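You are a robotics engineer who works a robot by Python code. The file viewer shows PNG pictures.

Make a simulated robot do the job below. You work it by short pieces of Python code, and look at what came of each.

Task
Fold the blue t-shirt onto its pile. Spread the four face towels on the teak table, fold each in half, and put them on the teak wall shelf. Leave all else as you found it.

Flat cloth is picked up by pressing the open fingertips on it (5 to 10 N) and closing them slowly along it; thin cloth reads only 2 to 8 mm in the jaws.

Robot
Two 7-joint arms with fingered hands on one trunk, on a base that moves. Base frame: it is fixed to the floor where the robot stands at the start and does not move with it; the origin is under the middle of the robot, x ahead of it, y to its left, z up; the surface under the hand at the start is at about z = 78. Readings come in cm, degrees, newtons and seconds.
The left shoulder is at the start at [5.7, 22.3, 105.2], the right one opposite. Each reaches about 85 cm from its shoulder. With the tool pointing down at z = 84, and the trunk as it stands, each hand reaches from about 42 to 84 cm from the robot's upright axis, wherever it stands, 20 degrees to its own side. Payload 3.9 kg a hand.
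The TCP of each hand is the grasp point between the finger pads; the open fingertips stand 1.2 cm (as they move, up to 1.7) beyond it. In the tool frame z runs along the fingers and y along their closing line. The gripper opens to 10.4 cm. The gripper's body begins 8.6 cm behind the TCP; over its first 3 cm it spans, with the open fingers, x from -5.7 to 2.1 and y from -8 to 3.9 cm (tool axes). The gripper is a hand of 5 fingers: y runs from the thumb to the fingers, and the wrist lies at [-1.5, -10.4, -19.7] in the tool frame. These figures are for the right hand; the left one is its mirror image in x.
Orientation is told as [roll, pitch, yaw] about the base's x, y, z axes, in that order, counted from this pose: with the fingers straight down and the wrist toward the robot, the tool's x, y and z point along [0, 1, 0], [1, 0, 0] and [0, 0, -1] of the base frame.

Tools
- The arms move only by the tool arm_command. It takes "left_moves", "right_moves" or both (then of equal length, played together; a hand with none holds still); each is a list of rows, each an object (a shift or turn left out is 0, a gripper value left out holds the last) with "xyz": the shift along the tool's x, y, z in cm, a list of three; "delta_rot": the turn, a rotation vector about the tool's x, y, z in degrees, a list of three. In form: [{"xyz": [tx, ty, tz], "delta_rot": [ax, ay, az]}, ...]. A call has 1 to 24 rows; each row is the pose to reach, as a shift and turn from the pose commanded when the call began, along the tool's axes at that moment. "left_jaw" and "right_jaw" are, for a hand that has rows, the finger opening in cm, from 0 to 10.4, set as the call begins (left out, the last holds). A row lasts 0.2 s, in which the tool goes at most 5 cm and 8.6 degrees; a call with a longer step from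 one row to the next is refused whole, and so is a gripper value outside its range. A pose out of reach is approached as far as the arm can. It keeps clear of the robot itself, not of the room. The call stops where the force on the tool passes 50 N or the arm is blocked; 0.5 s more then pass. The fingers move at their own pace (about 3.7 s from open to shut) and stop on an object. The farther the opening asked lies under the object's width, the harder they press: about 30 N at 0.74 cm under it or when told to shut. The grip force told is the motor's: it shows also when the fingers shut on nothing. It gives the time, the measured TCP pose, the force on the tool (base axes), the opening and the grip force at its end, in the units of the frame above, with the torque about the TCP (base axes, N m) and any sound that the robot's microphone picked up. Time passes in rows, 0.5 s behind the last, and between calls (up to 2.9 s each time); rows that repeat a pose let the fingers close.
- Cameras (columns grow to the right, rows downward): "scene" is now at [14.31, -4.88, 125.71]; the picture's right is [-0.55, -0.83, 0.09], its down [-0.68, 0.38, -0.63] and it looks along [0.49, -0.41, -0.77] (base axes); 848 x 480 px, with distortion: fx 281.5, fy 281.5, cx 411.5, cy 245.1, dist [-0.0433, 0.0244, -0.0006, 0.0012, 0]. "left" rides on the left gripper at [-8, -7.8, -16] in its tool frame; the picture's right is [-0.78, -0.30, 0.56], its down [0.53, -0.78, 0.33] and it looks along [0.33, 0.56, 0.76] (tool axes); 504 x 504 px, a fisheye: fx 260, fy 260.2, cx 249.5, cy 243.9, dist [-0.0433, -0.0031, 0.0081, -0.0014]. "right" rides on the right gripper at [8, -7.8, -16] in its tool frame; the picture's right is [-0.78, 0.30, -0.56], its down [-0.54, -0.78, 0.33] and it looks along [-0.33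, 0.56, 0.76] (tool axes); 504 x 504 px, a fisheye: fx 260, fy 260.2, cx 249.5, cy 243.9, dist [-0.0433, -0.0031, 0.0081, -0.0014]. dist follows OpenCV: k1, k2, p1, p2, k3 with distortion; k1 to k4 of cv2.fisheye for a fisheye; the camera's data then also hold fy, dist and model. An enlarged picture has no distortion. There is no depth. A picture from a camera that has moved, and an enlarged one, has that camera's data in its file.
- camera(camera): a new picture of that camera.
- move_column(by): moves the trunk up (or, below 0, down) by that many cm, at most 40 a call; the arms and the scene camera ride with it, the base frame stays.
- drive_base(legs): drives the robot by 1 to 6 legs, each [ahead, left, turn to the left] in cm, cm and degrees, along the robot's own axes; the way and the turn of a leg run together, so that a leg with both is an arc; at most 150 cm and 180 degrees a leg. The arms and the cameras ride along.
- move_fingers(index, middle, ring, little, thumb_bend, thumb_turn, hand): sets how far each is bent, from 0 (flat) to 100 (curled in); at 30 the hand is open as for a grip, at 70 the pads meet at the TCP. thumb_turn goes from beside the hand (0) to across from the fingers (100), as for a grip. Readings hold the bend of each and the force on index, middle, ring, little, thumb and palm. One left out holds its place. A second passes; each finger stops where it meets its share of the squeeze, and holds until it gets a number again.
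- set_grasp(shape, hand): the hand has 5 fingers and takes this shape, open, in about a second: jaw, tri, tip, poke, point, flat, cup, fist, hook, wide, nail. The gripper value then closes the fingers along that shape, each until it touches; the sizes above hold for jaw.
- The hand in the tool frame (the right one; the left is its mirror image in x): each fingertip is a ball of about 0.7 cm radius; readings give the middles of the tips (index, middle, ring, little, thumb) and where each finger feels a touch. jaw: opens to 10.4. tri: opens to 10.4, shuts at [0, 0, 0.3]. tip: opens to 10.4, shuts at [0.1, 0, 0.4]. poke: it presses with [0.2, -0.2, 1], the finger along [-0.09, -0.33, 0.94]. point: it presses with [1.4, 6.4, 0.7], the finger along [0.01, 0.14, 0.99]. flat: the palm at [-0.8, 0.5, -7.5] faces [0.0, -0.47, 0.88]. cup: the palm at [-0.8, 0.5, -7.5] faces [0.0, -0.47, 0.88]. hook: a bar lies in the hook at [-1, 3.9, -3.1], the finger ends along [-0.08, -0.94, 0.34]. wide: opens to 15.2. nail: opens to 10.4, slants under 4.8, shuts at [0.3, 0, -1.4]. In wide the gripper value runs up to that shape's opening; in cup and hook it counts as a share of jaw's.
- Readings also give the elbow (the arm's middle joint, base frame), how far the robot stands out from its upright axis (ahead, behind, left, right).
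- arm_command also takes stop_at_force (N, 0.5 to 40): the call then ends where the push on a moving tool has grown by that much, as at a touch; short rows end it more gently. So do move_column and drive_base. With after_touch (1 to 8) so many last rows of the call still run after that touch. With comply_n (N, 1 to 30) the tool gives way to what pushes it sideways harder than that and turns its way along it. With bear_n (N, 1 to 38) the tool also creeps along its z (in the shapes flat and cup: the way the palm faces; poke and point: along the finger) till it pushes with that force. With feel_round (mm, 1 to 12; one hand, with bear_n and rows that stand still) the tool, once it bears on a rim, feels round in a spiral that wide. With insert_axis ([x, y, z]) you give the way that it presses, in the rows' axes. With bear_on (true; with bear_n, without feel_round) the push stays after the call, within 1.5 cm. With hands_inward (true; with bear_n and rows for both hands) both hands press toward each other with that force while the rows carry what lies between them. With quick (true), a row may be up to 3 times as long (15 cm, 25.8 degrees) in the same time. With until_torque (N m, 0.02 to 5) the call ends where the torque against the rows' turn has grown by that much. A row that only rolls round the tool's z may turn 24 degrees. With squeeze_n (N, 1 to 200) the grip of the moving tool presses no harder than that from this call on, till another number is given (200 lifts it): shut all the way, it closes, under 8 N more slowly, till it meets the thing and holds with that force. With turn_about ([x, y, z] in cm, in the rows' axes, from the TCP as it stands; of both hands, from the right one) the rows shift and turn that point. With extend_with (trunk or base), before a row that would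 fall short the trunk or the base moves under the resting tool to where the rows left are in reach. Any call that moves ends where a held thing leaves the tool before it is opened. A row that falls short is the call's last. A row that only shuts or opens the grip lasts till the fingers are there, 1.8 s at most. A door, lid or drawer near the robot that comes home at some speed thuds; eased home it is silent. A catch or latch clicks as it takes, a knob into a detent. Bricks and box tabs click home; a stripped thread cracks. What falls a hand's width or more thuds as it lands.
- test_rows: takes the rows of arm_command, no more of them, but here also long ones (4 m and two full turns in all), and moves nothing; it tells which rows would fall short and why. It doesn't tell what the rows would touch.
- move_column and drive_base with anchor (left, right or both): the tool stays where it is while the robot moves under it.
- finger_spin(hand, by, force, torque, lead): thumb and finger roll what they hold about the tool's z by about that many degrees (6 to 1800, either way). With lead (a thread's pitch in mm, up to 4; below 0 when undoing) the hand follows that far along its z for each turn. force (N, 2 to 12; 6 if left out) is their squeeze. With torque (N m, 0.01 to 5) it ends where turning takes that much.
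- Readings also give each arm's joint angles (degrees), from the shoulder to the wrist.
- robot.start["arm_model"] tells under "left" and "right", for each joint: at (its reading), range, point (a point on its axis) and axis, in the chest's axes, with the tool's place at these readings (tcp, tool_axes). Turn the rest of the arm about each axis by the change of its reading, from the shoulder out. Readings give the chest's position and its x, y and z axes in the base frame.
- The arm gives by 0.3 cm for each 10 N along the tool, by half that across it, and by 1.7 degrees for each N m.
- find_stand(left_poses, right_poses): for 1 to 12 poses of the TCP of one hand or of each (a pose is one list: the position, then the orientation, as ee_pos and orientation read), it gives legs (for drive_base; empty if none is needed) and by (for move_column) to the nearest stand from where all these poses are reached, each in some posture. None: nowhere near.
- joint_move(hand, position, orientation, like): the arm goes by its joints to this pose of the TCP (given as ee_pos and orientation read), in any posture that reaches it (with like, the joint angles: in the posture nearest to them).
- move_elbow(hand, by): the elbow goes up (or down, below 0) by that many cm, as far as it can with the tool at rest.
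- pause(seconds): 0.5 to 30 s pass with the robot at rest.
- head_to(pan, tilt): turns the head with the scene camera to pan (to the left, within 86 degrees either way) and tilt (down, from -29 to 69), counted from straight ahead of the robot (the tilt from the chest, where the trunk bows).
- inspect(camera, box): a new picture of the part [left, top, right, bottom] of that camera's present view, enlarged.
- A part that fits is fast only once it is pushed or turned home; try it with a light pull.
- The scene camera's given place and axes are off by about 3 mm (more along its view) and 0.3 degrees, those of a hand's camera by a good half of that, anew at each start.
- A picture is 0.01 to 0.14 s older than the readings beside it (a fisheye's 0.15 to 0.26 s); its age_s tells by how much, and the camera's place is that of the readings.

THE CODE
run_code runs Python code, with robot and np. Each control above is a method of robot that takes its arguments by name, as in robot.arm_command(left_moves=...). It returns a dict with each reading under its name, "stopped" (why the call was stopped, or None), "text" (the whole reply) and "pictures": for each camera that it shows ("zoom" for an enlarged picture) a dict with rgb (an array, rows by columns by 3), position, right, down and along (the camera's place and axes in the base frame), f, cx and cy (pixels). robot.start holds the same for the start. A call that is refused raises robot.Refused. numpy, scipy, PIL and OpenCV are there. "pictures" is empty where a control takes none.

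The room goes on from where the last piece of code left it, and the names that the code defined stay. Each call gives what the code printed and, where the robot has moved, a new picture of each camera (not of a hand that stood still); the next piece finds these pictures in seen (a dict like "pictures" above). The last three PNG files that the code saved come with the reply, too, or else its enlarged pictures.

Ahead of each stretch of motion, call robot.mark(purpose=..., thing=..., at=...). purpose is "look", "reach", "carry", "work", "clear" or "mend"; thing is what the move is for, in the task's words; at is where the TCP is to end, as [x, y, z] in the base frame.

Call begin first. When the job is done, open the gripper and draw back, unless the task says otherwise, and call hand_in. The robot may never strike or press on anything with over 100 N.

Request:
begin()

```text
The code runs in /workdir/runs/start0.
time_s: 0.0
left_ee_pos: [50.26, -3.26, 97.23]
left_orientation: [0.1, 0.1, -0.1]
left_ft_force: [0.0, 0.0, 0.0]
left_moment: [0.0, 0.0, 0.0]
left_gripper_width: 10.37
left_finger_force: 0.1
left_shape: jaw
left_bend: [30.0, 30.0, 30.0, 30.0, 30.0, 97.0]
left_finger forces: [0.0, 0.0, 0.0, 0.1, 0.0, 0.1]
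left_fingertips: [[-0.57, 5.78, 0.28], [1.02, 5.94, 0.32], [2.81, 6.0, -0.02], [4.38, 5.62, -1.91], [-0.06, -5.95, 0.25]]
left_joint angles: [109.8, 13.6, -79.8, 101.0, 65.0, -97.8, 83.2]
left_elbow: [37.5, 28.1, 111.3]
right_ee_pos: [39.21, -40.52, 95.23]
right_orientation: [-0.2, -0.1, 0.3]
right_ft_force: [0.0, 0.0, 0.0]
right_moment: [0.0, 0.0, 0.0]
right_gripper_width: 10.37
right_finger_force: 0.1
right_shape: jaw
right_bend: [30.0, 30.0, 30.0, 30.0, 30.0, 97.0]
right_finger forces: [0.0, 0.0, 0.0, 0.0, 0.0, 0.0]
right_fingertips: [[0.61, 5.8, 0.35], [-1.08, 5.93, 0.38], [-2.77, 5.95, -0.02], [-4.29, 5.67, -1.91], [0.0, -5.91, 0.21]]
right_joint angles: [34.9, 122.2, -23.9, 127.2, 98.2, -43.1, 29.5]
right_elbow: [0.2, -50.5, 121.1]
trunk travel left (down, up): [-17.6, 21.6]
robot x, y, heading: [0.11, 0.39, 0.1]
stands out: [58.0, 42.0, 34.0, 58.0]
chest position: [1.91, -0.2, 105.76]
chest axes: [[0.986, 0.0003, -0.1665], [0.0, 1.0, 0.0019], [0.1665, -0.0018, 0.986]]
head pan, tilt: [-33.9, 42.6]
at 0 s; pictures: scene, right, left
```

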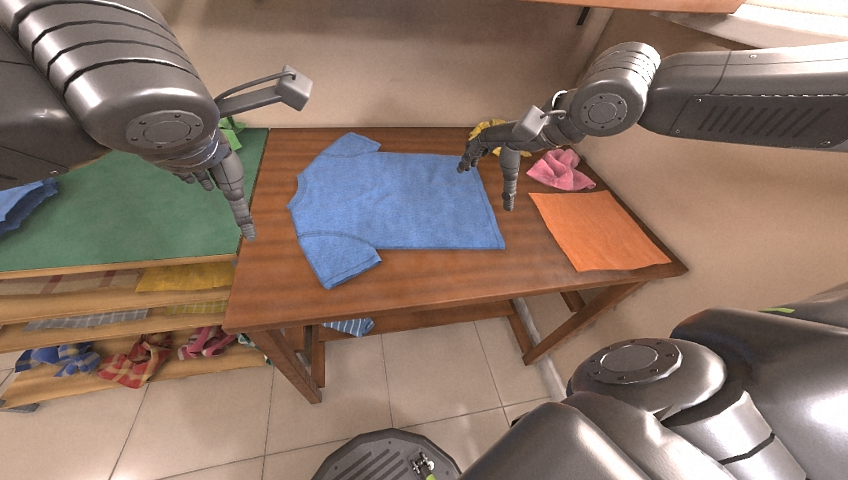

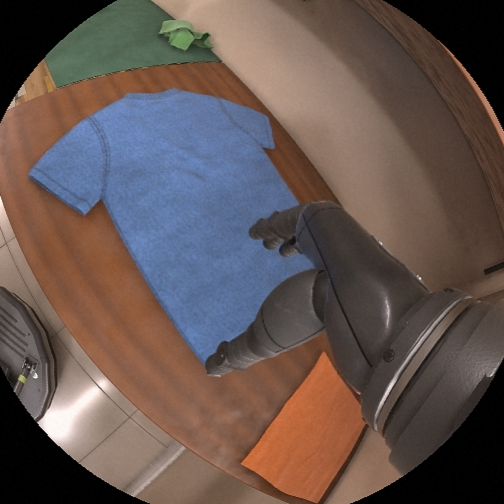

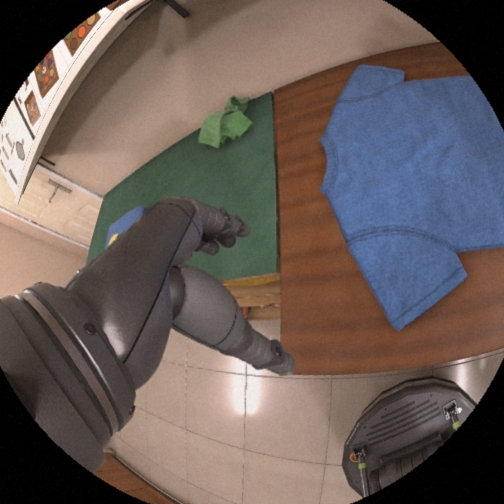

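```python
print(robot.start.keys())
for k,v in robot.start['pictures'].items():
    print(k,{a:(b if a!='rgb' else b.shape) for a,b in v.items()})
print(robot.start['arm_model'])
from PIL import Image
im=robot.start['pictures']['scene']['rgb']
Image.fromarray(im).resize((1696,960),Image.LANCZOS).save('s.png')
```

```text
dict_keys(['stopped', 'text', 'time_s', 'left_ee_pos', 'left_orientation', 'left_ft_force', 'left_moment', 'left_gripper_width', 'left_finger_force', 'left_shape', 'left_bend', 'left_finger forces', 'left_fingertips', 'left_joint angles', 'left_elbow', 'right_ee_pos', 'right_orientation', 'right_ft_force', 'right_moment', 'right_gripper_width', 'right_finger_force', 'right_shape', 'right_bend', 'right_finger forces', 'right_fingertips', 'right_joint angles', 'right_elbow', 'trunk travel left (down, up)', 'robot x, y, heading', 'stands out', 'chest position', 'chest axes', 'head pan, tilt', 'pictures', 'arm_model'])
scene {'position': array([ 14.31,  -4.88, 125.71]), 'right': array([-0.5504, -0.8299,  0.0914]), 'down': array([-0.6765,  0.3792, -0.6313]), 'along': array([ 0.4893, -0.4093, -0.7701]), 'f': 281.5, 'cx': 411.5, 'cy': 245.1, 'fy': 281.5, 'dist': array([-0.0433,  0.0244, -0.0006,  0.0012,  0.    ]), 'model': 'radial', 'age_s': 0.049, 'rgb': (480, 848, 3)}
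right {'position': array([ 31.4 , -32.54, 111.22]), 'right': array([ 0.2999, -0.7717,  0.5608]), 'down': array([-0.7729, -0.5412, -0.3313]), 'along': array([ 0.5593, -0.334 , -0.7588]), 'f': 260.0, 'cx': 249.5, 'cy': 243.9, 'fy': 260.2, 'dist': array([-0.0433, -0.0031,  0.0081, -0.0014]), 'model': 'fisheye', 'age_s': 0.215, 'rgb': (504, 504, 3)}
left {'position': array([ 42.5 , -11.28, 113.2 ]), 'right': array([-0.2981, -0.7747, -0.5578]), 'down': array([-0.7768,  0.5364, -0.3299]), 'along': array([ 0.5547,  0.3349, -0.7617]), 'f': 260.0, 'cx': 249.5, 'cy': 243.9, 'fy': 260.2, 'dist': array([-0.0433, -0.0031,  0.0081, -0.0014]), 'model': 'fisheye', 'age_s': 0.177, 'rgb': (504, 504, 3)}
{'left': {'at': [109.8, 13.58, -79.81, 100.96, 65.04, -97.81, 83.21], 'range': [[-66.0, 170.0], [-23.0, 147.0], [-147.0, 147.0], [2.0, 144.0], [-164.0, 164.0], [-115.0, 115.0], [-172.0, 172.0]], 'point': [[3.88, 15.55, 0.02], [3.89, 22.5, 0.01], [12.87, 24.81, 3.25], [34.15, 28.29, 11.3], [35.82, 18.87, 13.78], [35.41, -1.36, 17.47], [39.4, -1.37, 13.69]], 'axis': [[-0.0003, -1.0, 0.0018], [-0.3397, 0.0018, 0.9405], [-0.9143, -0.2351, -0.3298], [0.3734, -0.1737, -0.9113], [0.0197, 0.9836, -0.1794], [-0.6833, -0.1178, -0.7206], [-0.7258, 0.002, 0.6879]], 'slides': [False, False, False, False, False, False, False], 'tcp': [48.98, -2.9, -0.25], 'tool_axes': [[0.0017, 1.0, -0.0011], [0.9862, -0.0015, 0.1656], [0.1656, -0.0013, -0.9862]]}, 'right': {'at': [34.93, 122.17, -23.92, 127.24, 98.25, -43.06, 29.51], 'range': [[-66.0, 170.0], [-23.0, 147.0], [-147.0, 147.0], [2.0, 144.0], [-164.0, 164.0], [-115.0, 115.0], [-172.0, 172.0]], 'point': [[3.87, -15.16, 0.08], [3.87, -22.11, 0.09], [0.87, -30.42, 4.39], [-4.25, -50.24, 14.91], [5.49, -48.56, 15.22], [24.77, -41.57, 13.75], [28.77, -41.59, 9.98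]], 'axis': [[-0.0003, -1.0, 0.0018], [-0.8193, -0.0008, -0.5734], [-0.3055, -0.8456, 0.4377], [-0.1113, 0.4883, 0.8656], [0.9377, 0.3399, -0.0712], [0.3416, -0.8655, 0.3664], [0.7281, -0.0029, -0.6855]], 'slides': [False, False, False, False, False, False, False], 'tcp': [38.39, -40.17, -3.94], 'tool_axes': [[-0.0045, 1.0, -0.0089], [0.9856, 0.0059, 0.1689], [0.1689, -0.0081, -0.9856]]}}
at 0 s; pictures: s.png
```

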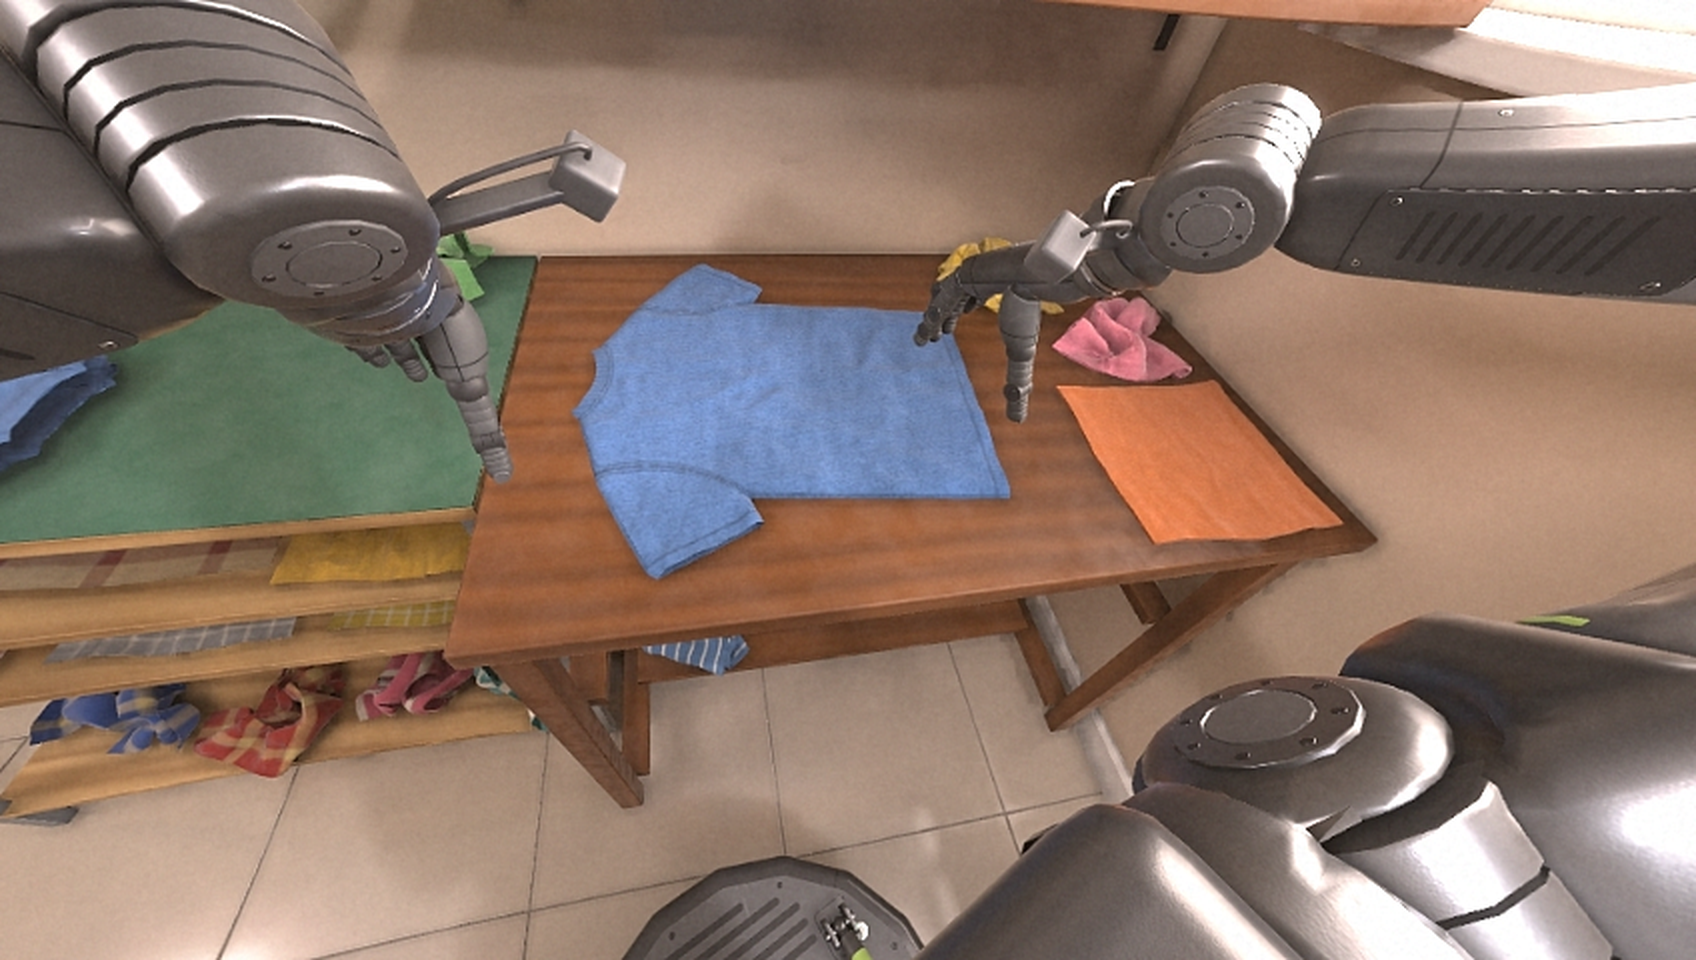

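```python
import cv2, numpy as np
from PIL import Image, ImageDraw
from scipy.spatial.transform import Rotation as Rot
def proj(c,P):
    P=np.asarray(P,float); sh=P.shape[:-1]; P=P.reshape(-1,3)-c['position']
    x=P@c['right']; y=P@c['down']; z=P@c['along']
    fx=c['f']; fy=c.get('fy',fx); m=c.get('model'); d=c.get('dist')
    if m=='fisheye':
        r=np.hypot(x,y); th=np.arctan2(r,z)
        td=th*(1+d[0]*th**2+d[1]*th**4+d[2]*th**6+d[3]*th**8)
        s=td/np.maximum(r,1e-9); u=x*s; v=y*s
        bad=th>1.3
    else:
        zz=np.maximum(z,1e-6); a=x/zz; b=y/zz; bad=z<=0
        if d is not None and m is not None:
            r2=a*a+b*b; k=1+d[0]*r2+d[1]*r2**2+d[4]*r2**3
            u=a*k+2*d[2]*a*b+d[3]*(r2+2*a*a); v=b*k+d[2]*(r2+2*b*b)+2*d[3]*a*b
            bad=bad|(r2>4)
        else: u,v=a,b
    o=np.stack([fx*u+c['cx'],fy*v+c['cy']],-1); o[bad]=-1e4
    return o.reshape(sh+(2,))
def ray(c,px):
    fx=c['f']; fy=c.get('fy',fx); m=c.get('model'); d=c.get('dist')
    K=np.array([[fx,0,c['cx']],[0,fy,c['cy']],[0,0,1.]])
    p=np.array(px,float).reshape(1,1,2)
    if m=='fisheye':
        u=(px[0]-c['cx'])/fx; v=(px[1]-c['cy'])/fy; td=np.hypot(u,v); th=td
        for _ in range(20): th=td/(1+d[0]*th**2+d[1]*th**4+d[2]*th**6+d[3]*th**8)
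        s=np.sin(th)/max(td,1e-9); r=c['right']*u*s+c['down']*v*s+c['along']*np.cos(th)
    else:
        if d is not None and m is not None:
            a,b=cv2.undistortPointsIter(p,K,np.array(d,float),None,None,(3,50,1e-9)).ravel()
        else: a,b=(px[0]-c['cx'])/fx,(px[1]-c['cy'])/fy
        r=c['right']*a+c['down']*b+c['along']
    return r/np.linalg.norm(r)
def hit(c,px,z=78):
    r=ray(c,px); t=(z-c['position'][2])/r[2]; return c['position']+t*r
def tri(obs):
    A=np.zeros((3,3)); b=np.zeros(3)
    for c,px in obs:
        r=ray(c,px); M=np.eye(3)-np.outer(r,r); A+=M; b+=M@c['position']
    P=np.linalg.solve(A,b)
    return P,[float(np.linalg.norm(proj(c,P)-px)) for c,px in obs]
S0=robot.start['pictures']
for n,px in dict(FL=(223,329),FR=(689,270),BL=(269,128),BRish=(560,128)).items(): print(n,hit(S0['scene'],px).round(1))
print(tri([(S0['scene'],(328,289)),(S0['right'],(28,176)),(S0['left'],(399,331))]))
print(tri([(S0['scene'],(269,128)),(S0['right'],(221,61)),(S0['left'],(272,92))]))
print(tri([(S0['scene'],(505,249)),(S0['right'],(206,366))]))
print(tri([(S0['scene'],(577,271)),(S0['right'],(241,463))]))
```

```text
FL [45.   7.8 78. ]
FR [  6.3 -83.1  78. ]
BL [106.  -17.2  78. ]
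BRish [  64.6 -110.9   78. ]
(array([ 43.61117602, -10.73574742,  77.23435419]), [2.2738076795218256, 1.0790706332615645, 2.0225295464523545])
(array([105.08171571, -17.31682273,  78.00259733]), [1.7243886122925474, 0.6586603746974892, 1.1640329188839])
(array([ 34.16836354, -48.61124529,  77.03514848]), [3.451954579686137, 5.147142280450584])
(array([ 20.56545686, -60.11159107,  76.50664817]), [0.6123350135284839, 0.7176669750578848])
at 0 s; pictures: none, as the robot has not moved
```

```python
TH=np.radians(-23.0)
eV=np.array([np.cos(TH),np.sin(TH),0]); eU=np.array([np.sin(TH),-np.cos(TH),0]); eZ=np.array([0,0,1.])
O=np.array([45.0,7.8,0])
def T2B(u,v,z=78): 
    return O+np.multiply.outer(u,eU)+np.multiply.outer(v,eV)+np.multiply.outer(np.ones_like(np.asarray(u,float))*z,eZ)
def B2T(P): 
    P=np.asarray(P,float)-O; return np.stack([P@eU,P@eV,P[...,2]],-1)
def ortho(c,u0,u1,v0,v1,z=78,s=10,grid=10,name=None,pts=None):
    us=np.arange(u0,u1,1/s); vs=np.arange(v1,v0,-1/s); U,V=np.meshgrid(us,vs)
    px=proj(c,T2B(U,V,z)).astype(np.float32)
    im=cv2.remap(c['rgb'],px[...,0],px[...,1],cv2.INTER_CUBIC)
    im=np.ascontiguousarray(im)
    if grid:
        ov=im.copy()
        for u in np.arange(np.ceil(u0/grid)*grid,u1,grid):
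            x=int(round((u-u0)*s)); cv2.line(ov,(x,0),(x,im.shape[0]),(255,255,255),1)
        for v in np.arange(np.ceil(v0/grid)*grid,v1,grid):
            y=int(round((v1-v)*s)); cv2.line(ov,(0,y),(im.shape[1],y),(255,255,255),1)
        im=cv2.addWeighted(im,0.7,ov,0.3,0)
        for u in np.arange(np.ceil(u0/grid)*grid,u1,grid):
            x=int(round((u-u0)*s)); cv2.putText(im,'%g'%u,(x+2,12),0,0.45,(255,255,0),1)
        for v in np.arange(np.ceil(v0/grid)*grid,v1,grid):
            y=int(round((v1-v)*s)); cv2.putText(im,'%g'%v,(2,y-2),0,0.45,(255,255,0),1)
    if pts is not None:
        for p in pts: cv2.circle(im,(int(round((p[0]-u0)*s)),int(round((v1-p[1])*s))),4,(255,0,0),1)
    if name: Image.fromarray(im).save(name)
    return im
ortho(S0['scene'],-60,115,-15,80,z=77.5,s=9,name='o.png')
r=robot.inspect(camera='scene',box=[260,280,460,400]); Image.fromarray(r['pictures']['zoom']['rgb']).save('z1.png')
r=robot.inspect(camera='scene',box=[440,90,700,290]); Image.fromarray(r['pictures']['zoom']['rgb']).save('z2.png')
print({a:(b if a!='rgb' else b.shape) for a,b in r['pictures']['zoom'].items()})
```

```text
{'position': array([ 14.31,  -4.88, 125.71]), 'right': array([-0.5504, -0.8299,  0.0914]), 'down': array([-0.6765,  0.3792, -0.6313]), 'along': array([ 0.4893, -0.4093, -0.7701]), 'f': 667.4, 'cx': 43.2, 'cy': 373.2, 'age_s': 0.049, 'rgb': (482, 848, 3)}
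at 0 s; pictures: o.png, z1.png, z2.png
```

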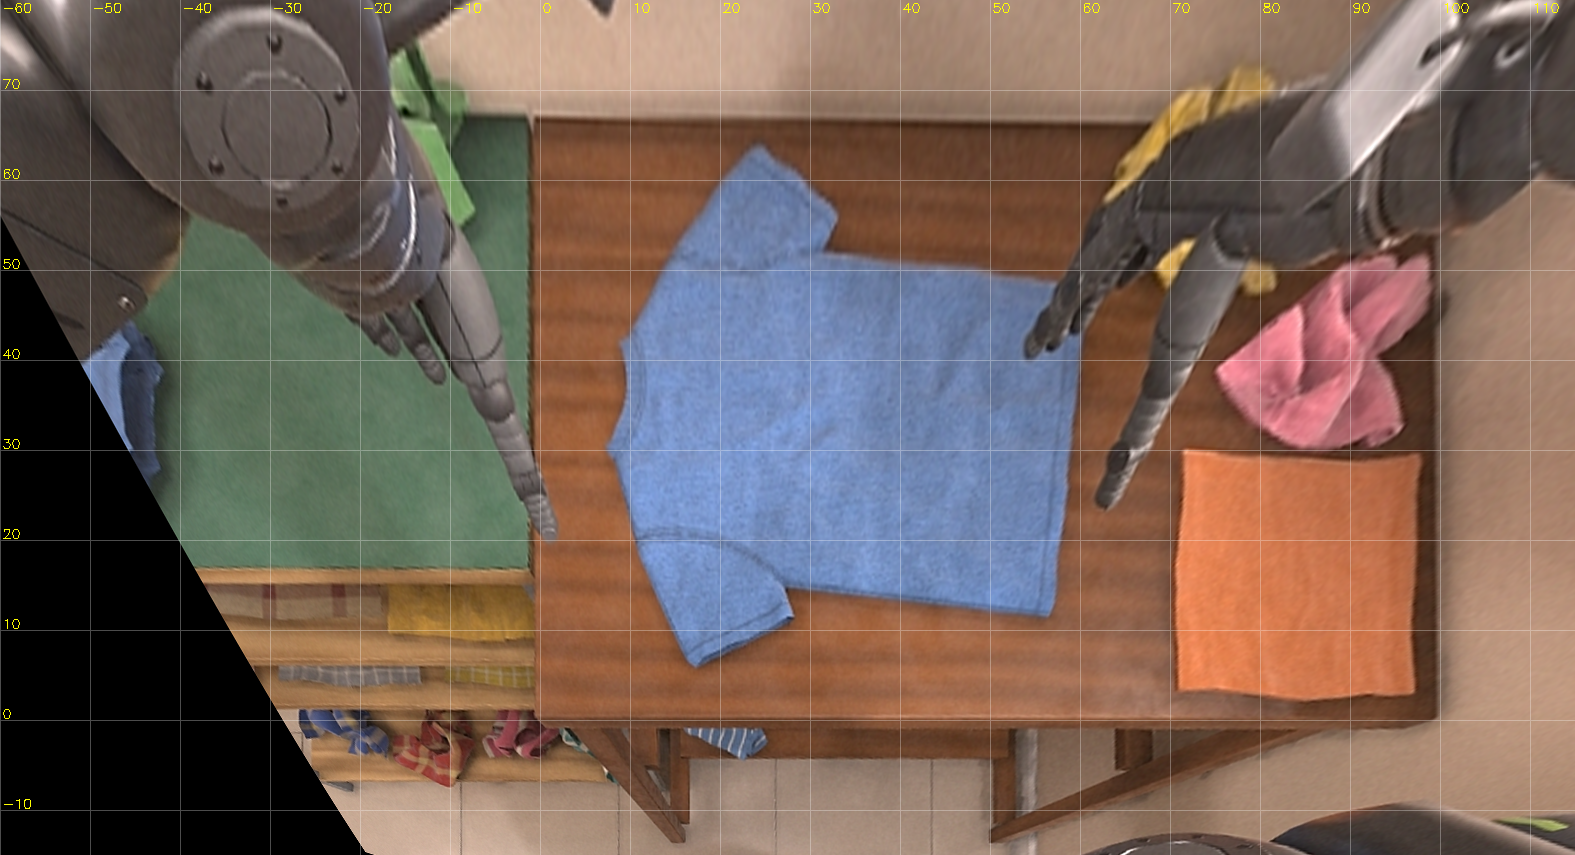

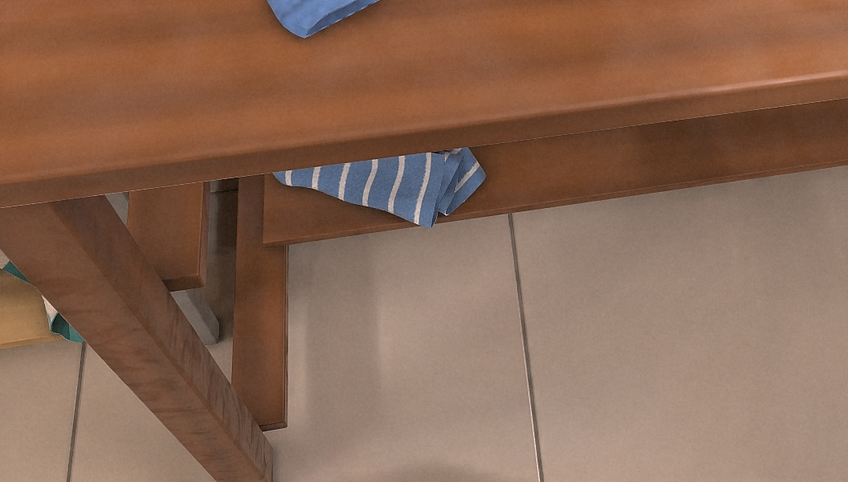

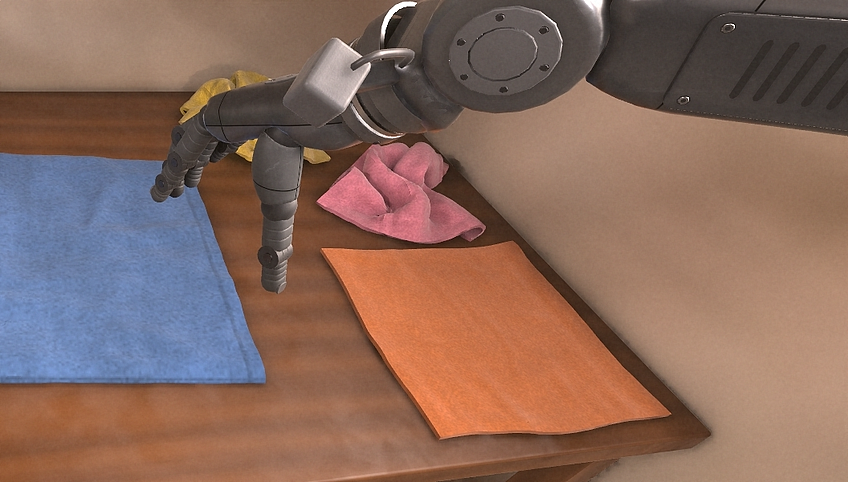

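```python
robot.mark(purpose='look',thing='teak wall shelf',at=[39.2,-40.5,95.2])
r=robot.head_to(pan=-35,tilt=5)
A1=r['pictures'].get('scene') or robot.camera(camera='scene')['pictures']['scene']
Image.fromarray(A1['rgb']).resize((1696,960),Image.LANCZOS).save('a1.png')
print(r['pictures'].keys())
```

```text
dict_keys([])
at 1 s; pictures: scene, a1.png
```

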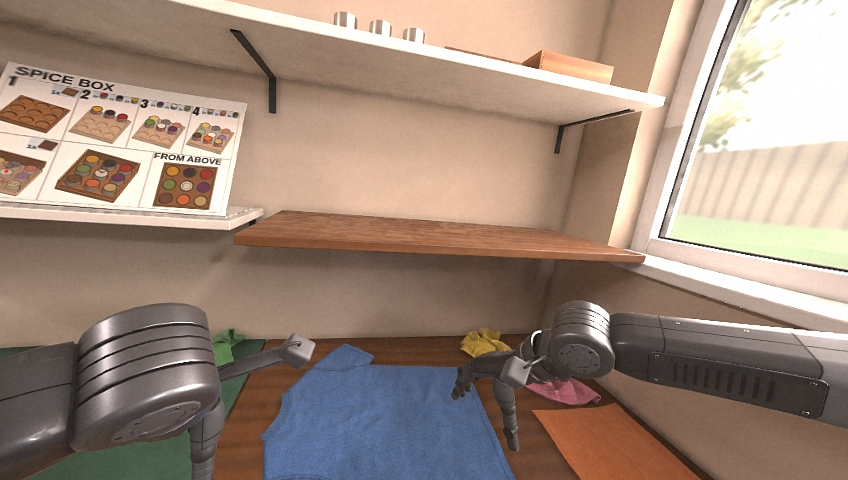

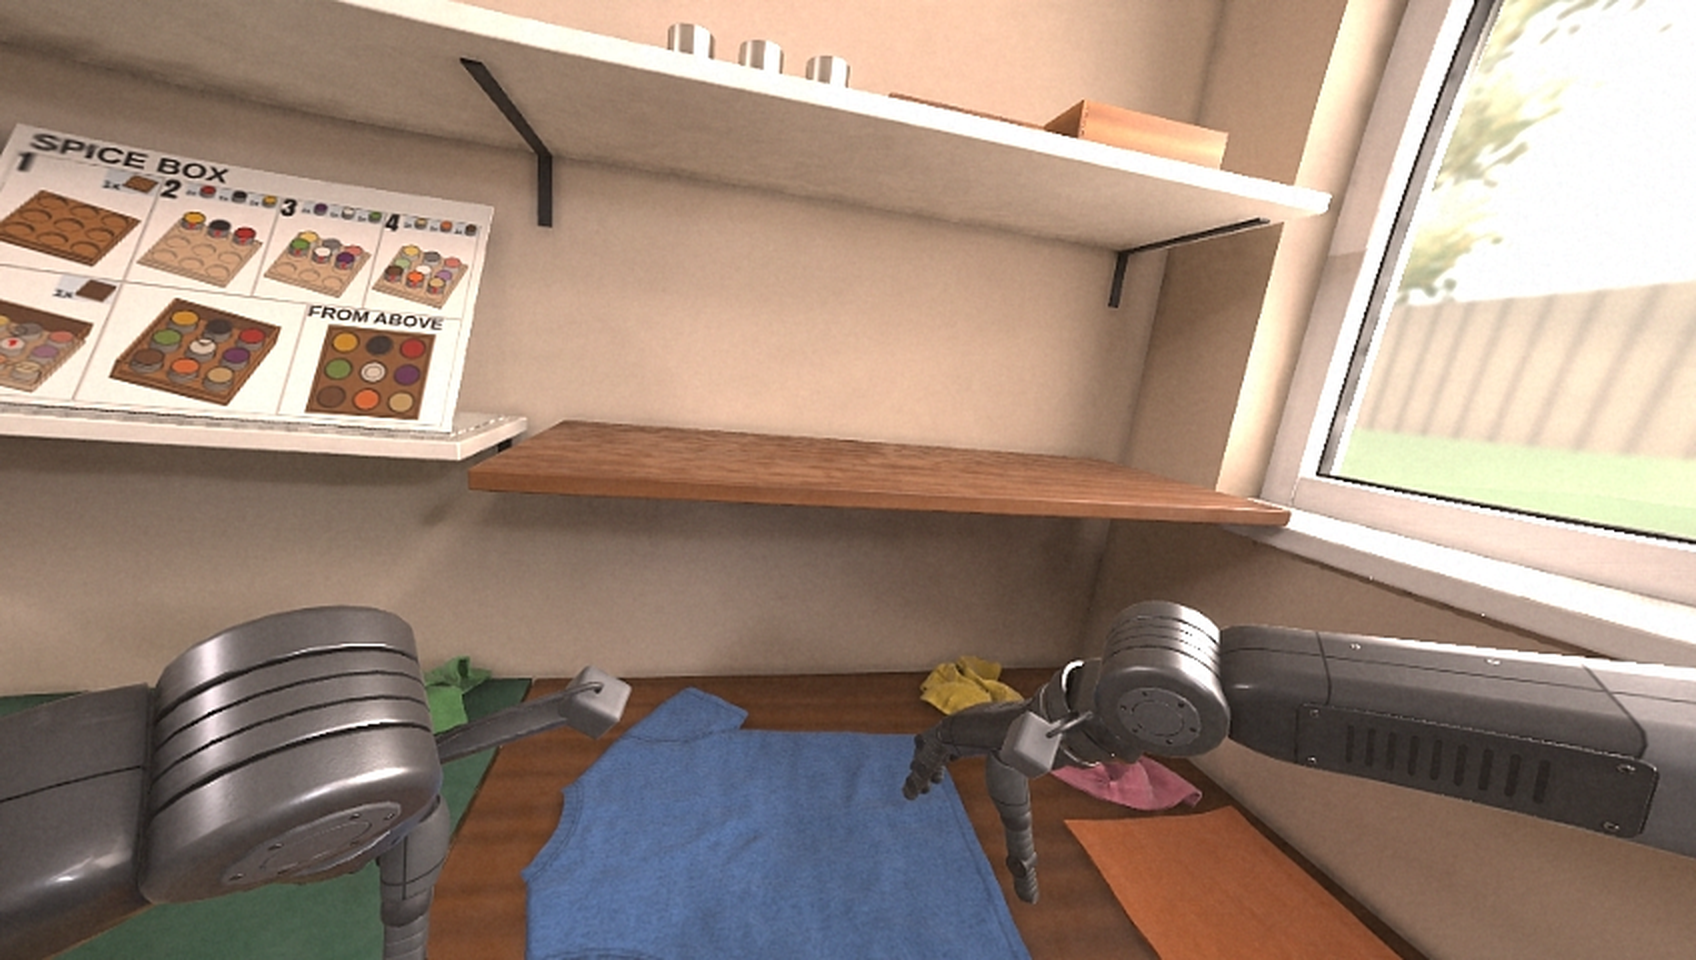

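```python
robot.mark(purpose='look',thing='pile of the blue t-shirt',at=[50.3,-3.3,97.2])
r=robot.head_to(pan=25,tilt=30)
A2=robot.camera(camera='scene')['pictures']['scene']
Image.fromarray(A2['rgb']).resize((1696,960),Image.LANCZOS).save('a2.png')
r=robot.inspect(camera='left',box=[60,60,300,300]); Image.fromarray(r['pictures']['zoom']['rgb']).save('z1.png')
print(A1['position'],A2['position'])
```

```text
[ 15.91  -5.52 131.49] [ 15.91   3.57 127.4 ]
at 3 s; pictures: scene, a2.png, z1.png
```

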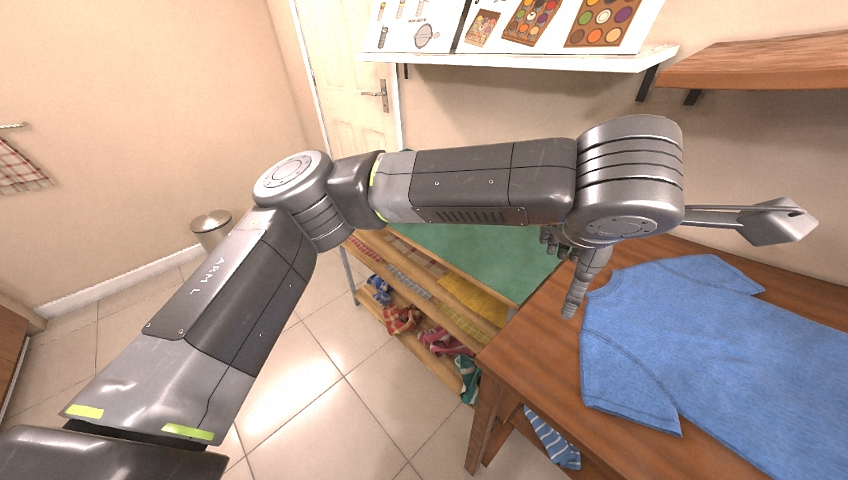

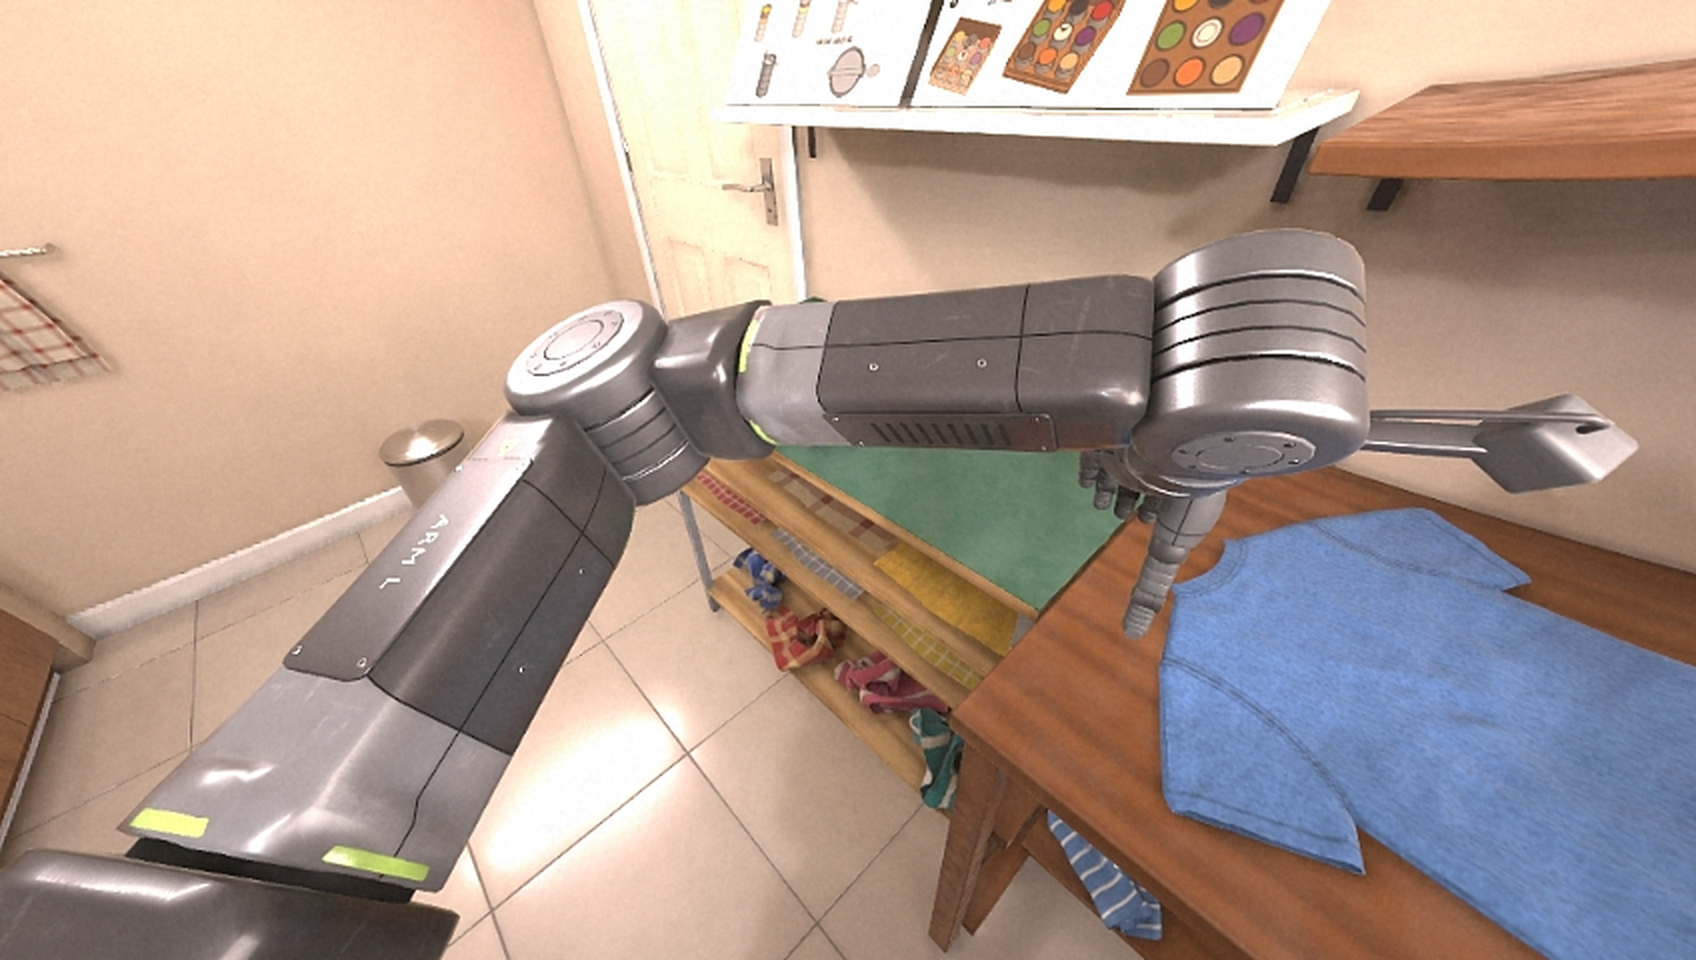

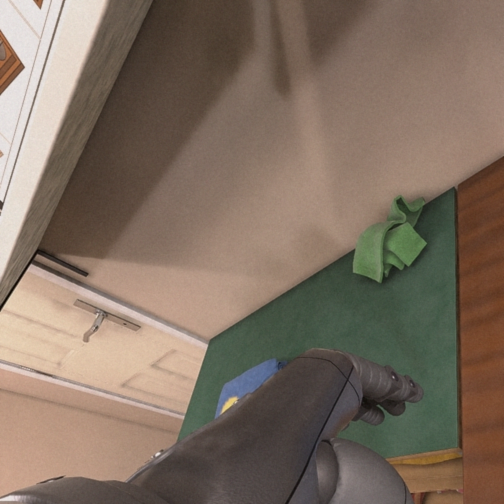

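```python
def hitT(c,px,axis,val):
    r=ray(c,px); p=B2T(c['position']); d=np.array([r@eU,r@eV,r[2]]); t=(val-p[axis])/d[axis]; return p+t*d
print('robot in table frame',B2T([0.11,0.39,0]))
for n,px in dict(shelfBL=(283,210),shelfBR=(548,229),whiteBR=(263,209),upperbr=(274,78),upperbr2=(559,125),corner=(545,325)).items(): print(n,hitT(A1,px,1,67).round(1))
P,e=tri([(A1,(234,236)),(A2,(661,72))]); print('shelf FL',B2T(P).round(1),e)
zs=hitT(A1,(283,210),1,67)[2]
for n,px in dict(FL=(234,236),FR=(644,256)).items(): print(n,hitT(A1,px,2,zs).round(1))
P,e=tri([(A1,(644,262)),(S0['scene'],(737,12))]); print('shelf FR',B2T(P).round(1),e)
P,e=tri([(A1,(230,229)),(A2,(639,72))]); print('white FR',B2T(P).round(1),e)
o1=ortho(S0['left'],-90,10,0,80,z=77.5,s=10,name='o.png')
r=robot.inspect(camera='right',box=[120,0,260,100]); Image.fromarray(r['pictures']['zoom']['rgb']).save('z1.png')
```

```text
robot in table frame [ 24.36086132 -38.42614521   0.        ]
shelfBL [  4.1  67.  119.6]
shelfBR [ 94.4  67.  119.2]
whiteBR [ -1.5  67.  119.5]
upperbr [  1.8  67.  155. ]
upperbr2 [ 90.7  67.  154.6]
corner [102.3  67.   80.1]
shelf FL [  5.7  26.4 120.3] [0.9173745476556417, 1.2173339803781602]
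FL [  4.4  29.8 119.6]
FR [ 91.2  28.7 119.6]
shelf FR [ 92.7  29.  118.1] [1.5291723142180043, 2.3041136296568188]
white FR [  0.4  38.9 118.6] [1.6595832696752486, 2.1369314363260616]
at 3 s; pictures: o.png, z1.png
```

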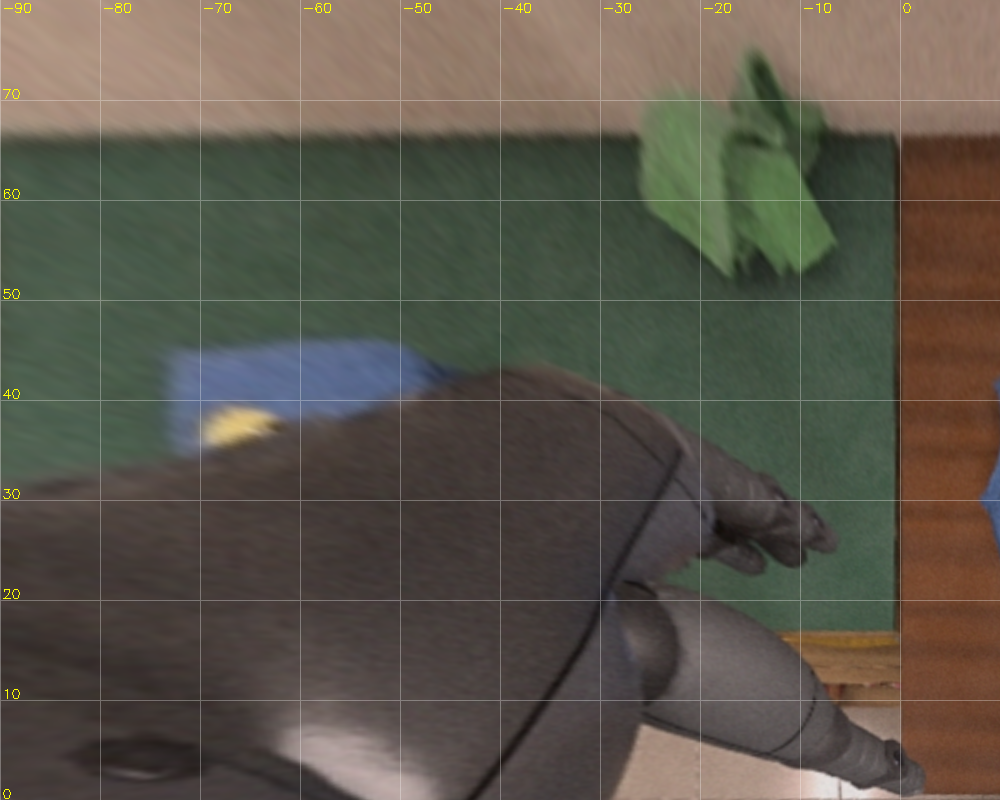

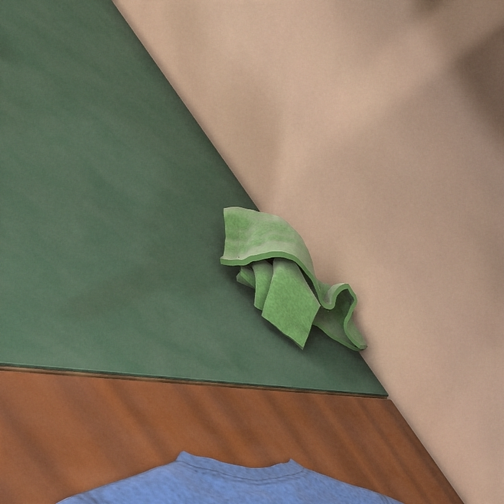

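```python
R0=np.array([[0,1,0],[1,0,0],[0,0,-1.]]).T
def o2R(o): return Rot.from_euler('xyz',o,degrees=True).as_matrix()@R0
def R2o(R): return Rot.from_matrix(R@R0.T).as_euler('xyz',degrees=True)
RT=Rot.from_euler('z',TH).as_matrix()
def RR(yaw=0,fwd=0,side=0,own=0):
    # table-relative: yaw about z (0: thumb->fingers points to the wall), then lean: fwd = fingers point toward the wall, side = fingers point to +u ; own = lean about tool y first
    R=Rot.from_euler('z',TH+np.radians(yaw)).as_matrix()@R0@Rot.from_euler('y',own,degrees=True).as_matrix()
    R=Rot.from_rotvec(eU*np.radians(fwd)).as_matrix()@R
    R=Rot.from_rotvec(-eV*np.radians(side)).as_matrix()@R
    return R
print(RR(0,20)[:,2]@eV, RR(0,0,20)[:,2]@eU)
def PP(u,v,z,R): return list(map(float,T2B(u,v,z)))+list(map(float,R2o(R)))
def show(r,skip=('pictures',)): print(r['text'] if 'text' in r else r)
r=robot.find_stand(left_poses=[PP(24,58,79,RR(-5)),PP(20,10,79,RR(-5))],right_poses=[PP(57,46,79,RR(-5)),PP(54,14,79,RR(-5))]); print(r)
r=robot.find_stand(left_poses=[PP(24,58,79,RR(-5))],right_poses=[PP(57,46,79,RR(-5))]); print(r)
r=robot.find_stand(left_poses=[PP(20,10,79,RR(-5))],right_poses=[PP(54,14,79,RR(-5))]); print(r)
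r=robot.test_rows(left_moves=[{'xyz':[0,20,18]},{'xyz':[0,30,18]},{'xyz':[0,40,18]}]); print(r)
print(tri([(S0['scene'],(390,428)),(S0['left'],(420,378))]))
for z in (10,20,30): print(z,[hit(S0['scene'],p,z).round(1) for p in [(313,478),(335,446),(390,428),(430,438),(460,470)]])
```

```text
0.3420201433256687 0.3420201433256687
{'stopped': None, 'text': 'legs: [[22.5, -30.0, 0.0], [0.0, 0.0, -30.0]]\nby: 20.0', 'legs': [[22.5, -30.0, 0.0], [0.0, 0.0, -30.0]], 'by': 20.0, 'pictures': {}}
{'stopped': None, 'text': 'legs: [[22.5, -22.5, 0.0], [0.0, 0.0, -30.0]]\nby: 0.0', 'legs': [[22.5, -22.5, 0.0], [0.0, 0.0, -30.0]], 'by': 0.0, 'pictures': {}}
{'stopped': None, 'text': 'legs: []\nby: 0.0', 'legs': [], 'by': 0.0, 'pictures': {}}
{'stopped': None, 'text': 'left hand would fall short: row 2, 3 (row 2: the arm is stretched; short by 5.9 cm and 0.0 degrees; no clear posture reaches the last pose from here; it does with the base 20.0 cm ahead and 0.0 to the left and the trunk moved by -15.0; with extend_with the robot looks for a place from which the rows are in reach)\nleft fingertips at the last pose, as now bent (base frame): [[95.9, -3.8, 79.0], [96.0, -2.1, 78.9], [96.2, -0.4, 79.3], [95.9, 1.1, 81.2], [84.2, -3.2, 79.1]]', 'left hand would fall short': 'row 2, 3 (row 2: the arm is stretched; short by 5.9 cm and 0.0 degrees; no clear posture reaches the last pose from here; it does with the base 20.0 cm ahead and 0.0 to the left and the trunk moved by -15.0; with extend_with the robot looks for a place from which the rows are in reach)', 'left fingertips at the last pose, as now bent (base frame)': [[95.9, -3.8, 79.0], [96.0, -2.1, 78.9], [96.2, -0.4, 79.3], [95.9, 1.1, 81.2], [84.2, -3.2, 79.1]], 'pictures': {}}
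(array([ 23.14472817, -12.20174097,  10.77547804]), [5.430247899797554, 4.6514984666155685])
10 [array([24.2, 13.2, 10. ]), array([28.1,  4.1, 10. ]), array([ 22.6, -14. ,  10. ]), array([ 12.5, -24.1,  10. ]), array([ -0.1, -27.3,  10. ])]
20 [array([23.4, 11.6, 20. ]), array([26.9,  3.3, 20. ]), array([ 21.9, -13.2,  20. ]), array([ 12.7, -22.4,  20. ]), array([  1.1, -25.3,  20. ])]
30 [array([22.5, 10.1, 30. ]), array([25.7,  2.5, 30. ]), array([ 21.2, -12.4,  30. ]), array([ 12.8, -20.8,  30. ]), array([  2.4, -23.4,  30. ])]
at 3 s; pictures: scene
```

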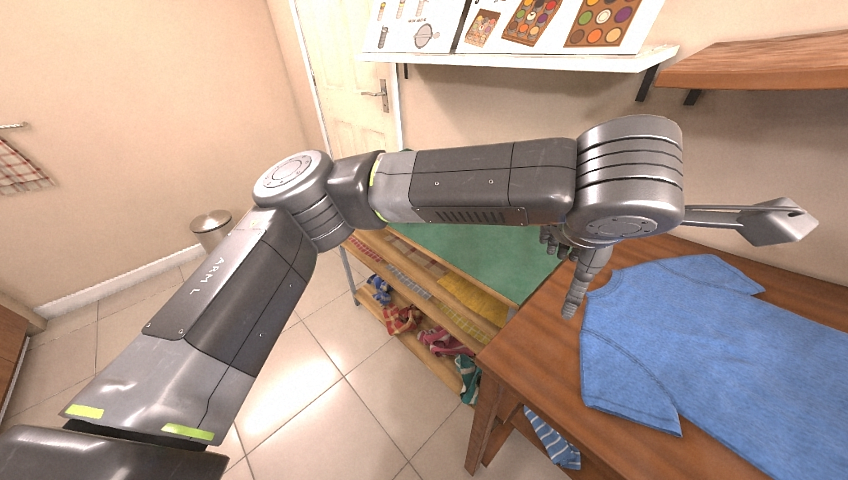

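```python
r=robot.inspect(camera='left',box=[320,340,484,504]); Image.fromarray(r['pictures']['zoom']['rgb']).resize((900,900)).save('z1.png')
r=robot.inspect(camera='right',box=[0,270,180,450]); Image.fromarray(r['pictures']['zoom']['rgb']).resize((900,900)).save('z2.png')
AM=robot.start['arm_model']
def fk(h,q):
    m=AM[h]; R=np.eye(3); t=np.zeros(3); pts=[]; axs=[]
    for i in range(7):
        p=R@np.array(m['point'][i])+t; a=R@np.array(m['axis'][i]); a=a/np.linalg.norm(a)
        pts.append(p); axs.append(a)
        Ri=Rot.from_rotvec(a*np.radians(q[i]-m['at'][i])).as_matrix()
        R=Ri@R; t=Ri@(t-p)+p
    return R@np.array(m['tcp'])+t, R@np.array(m['tool_axes']).T, np.array(pts), np.array(axs)
st=robot.start
C=np.array(st['chest axes']).T; cp=np.array(st['chest position'])
for h in('left','right'):
    p,R,pts,ax=fk(h,st[h+'_joint angles']); print(h,(C@p+cp).round(1),(pts@C.T+cp).round(1), np.linalg.norm(pts[3]-pts[1]),np.linalg.norm(pts[5]-pts[3]))
    print(fk(h,[0,0,0,0,0,0,0])[0].round(1),fk(h,[0,0,0,0,0,0,0])[1].round(2),fk(h,[0,0,0,0,0,0,0])[2].round(1))
```

```text
left [50.2 -3.1 97.4] [[  5.7  15.4 105.2]
 [  5.7  22.3 105.2]
 [ 15.1  24.6 106.9]
 [ 37.5  28.1 111.3]
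 [ 39.5  18.7 113.4]
 [ 39.7  -1.6 117.1]
 [ 43.   -1.6 112.7]] 32.81243362835552 30.311367411924056
[  0.4  20.8 -85. ] [[ 0.   0.8 -0.6]
 [ 1.  -0.  -0. ]
 [-0.  -0.6 -0.8]] [[  3.9  15.6   0. ]
 [  3.9  22.5  -0. ]
 [  3.9  22.5  -9.8]
 [  5.9  22.4 -32.8]
 [  3.9  22.4 -42.4]
 [  3.9  22.4 -63. ]
 [  3.9  22.4 -68.5]]
right [ 39.1 -40.4  95.4] [[  5.7 -15.4 105.2]
 [  5.7 -22.3 105.2]
 [  3.5 -30.6 109.9]
 [  0.2 -50.5 121.1]
 [  9.9 -48.8 119.8]
 [ 28.6 -41.8 115.1]
 [ 31.9 -41.8 110.7]] 32.815601440979464 30.309650543530513
[  0.4 -20.8 -85. ] [[ 0.   0.8 -0.6]
 [ 1.  -0.  -0. ]
 [-0.  -0.6 -0.8]] [[  3.9 -15.2   0.1]
 [  3.9 -22.1   0.1]
 [  3.9 -22.1  -9.7]
 [  5.9 -22.2 -32.7]
 [  3.9 -22.2 -42.3]
 [  3.9 -22.2 -62.9]
 [  3.9 -22.2 -68.4]]
at 3 s; pictures: z1.png, z2.png
```

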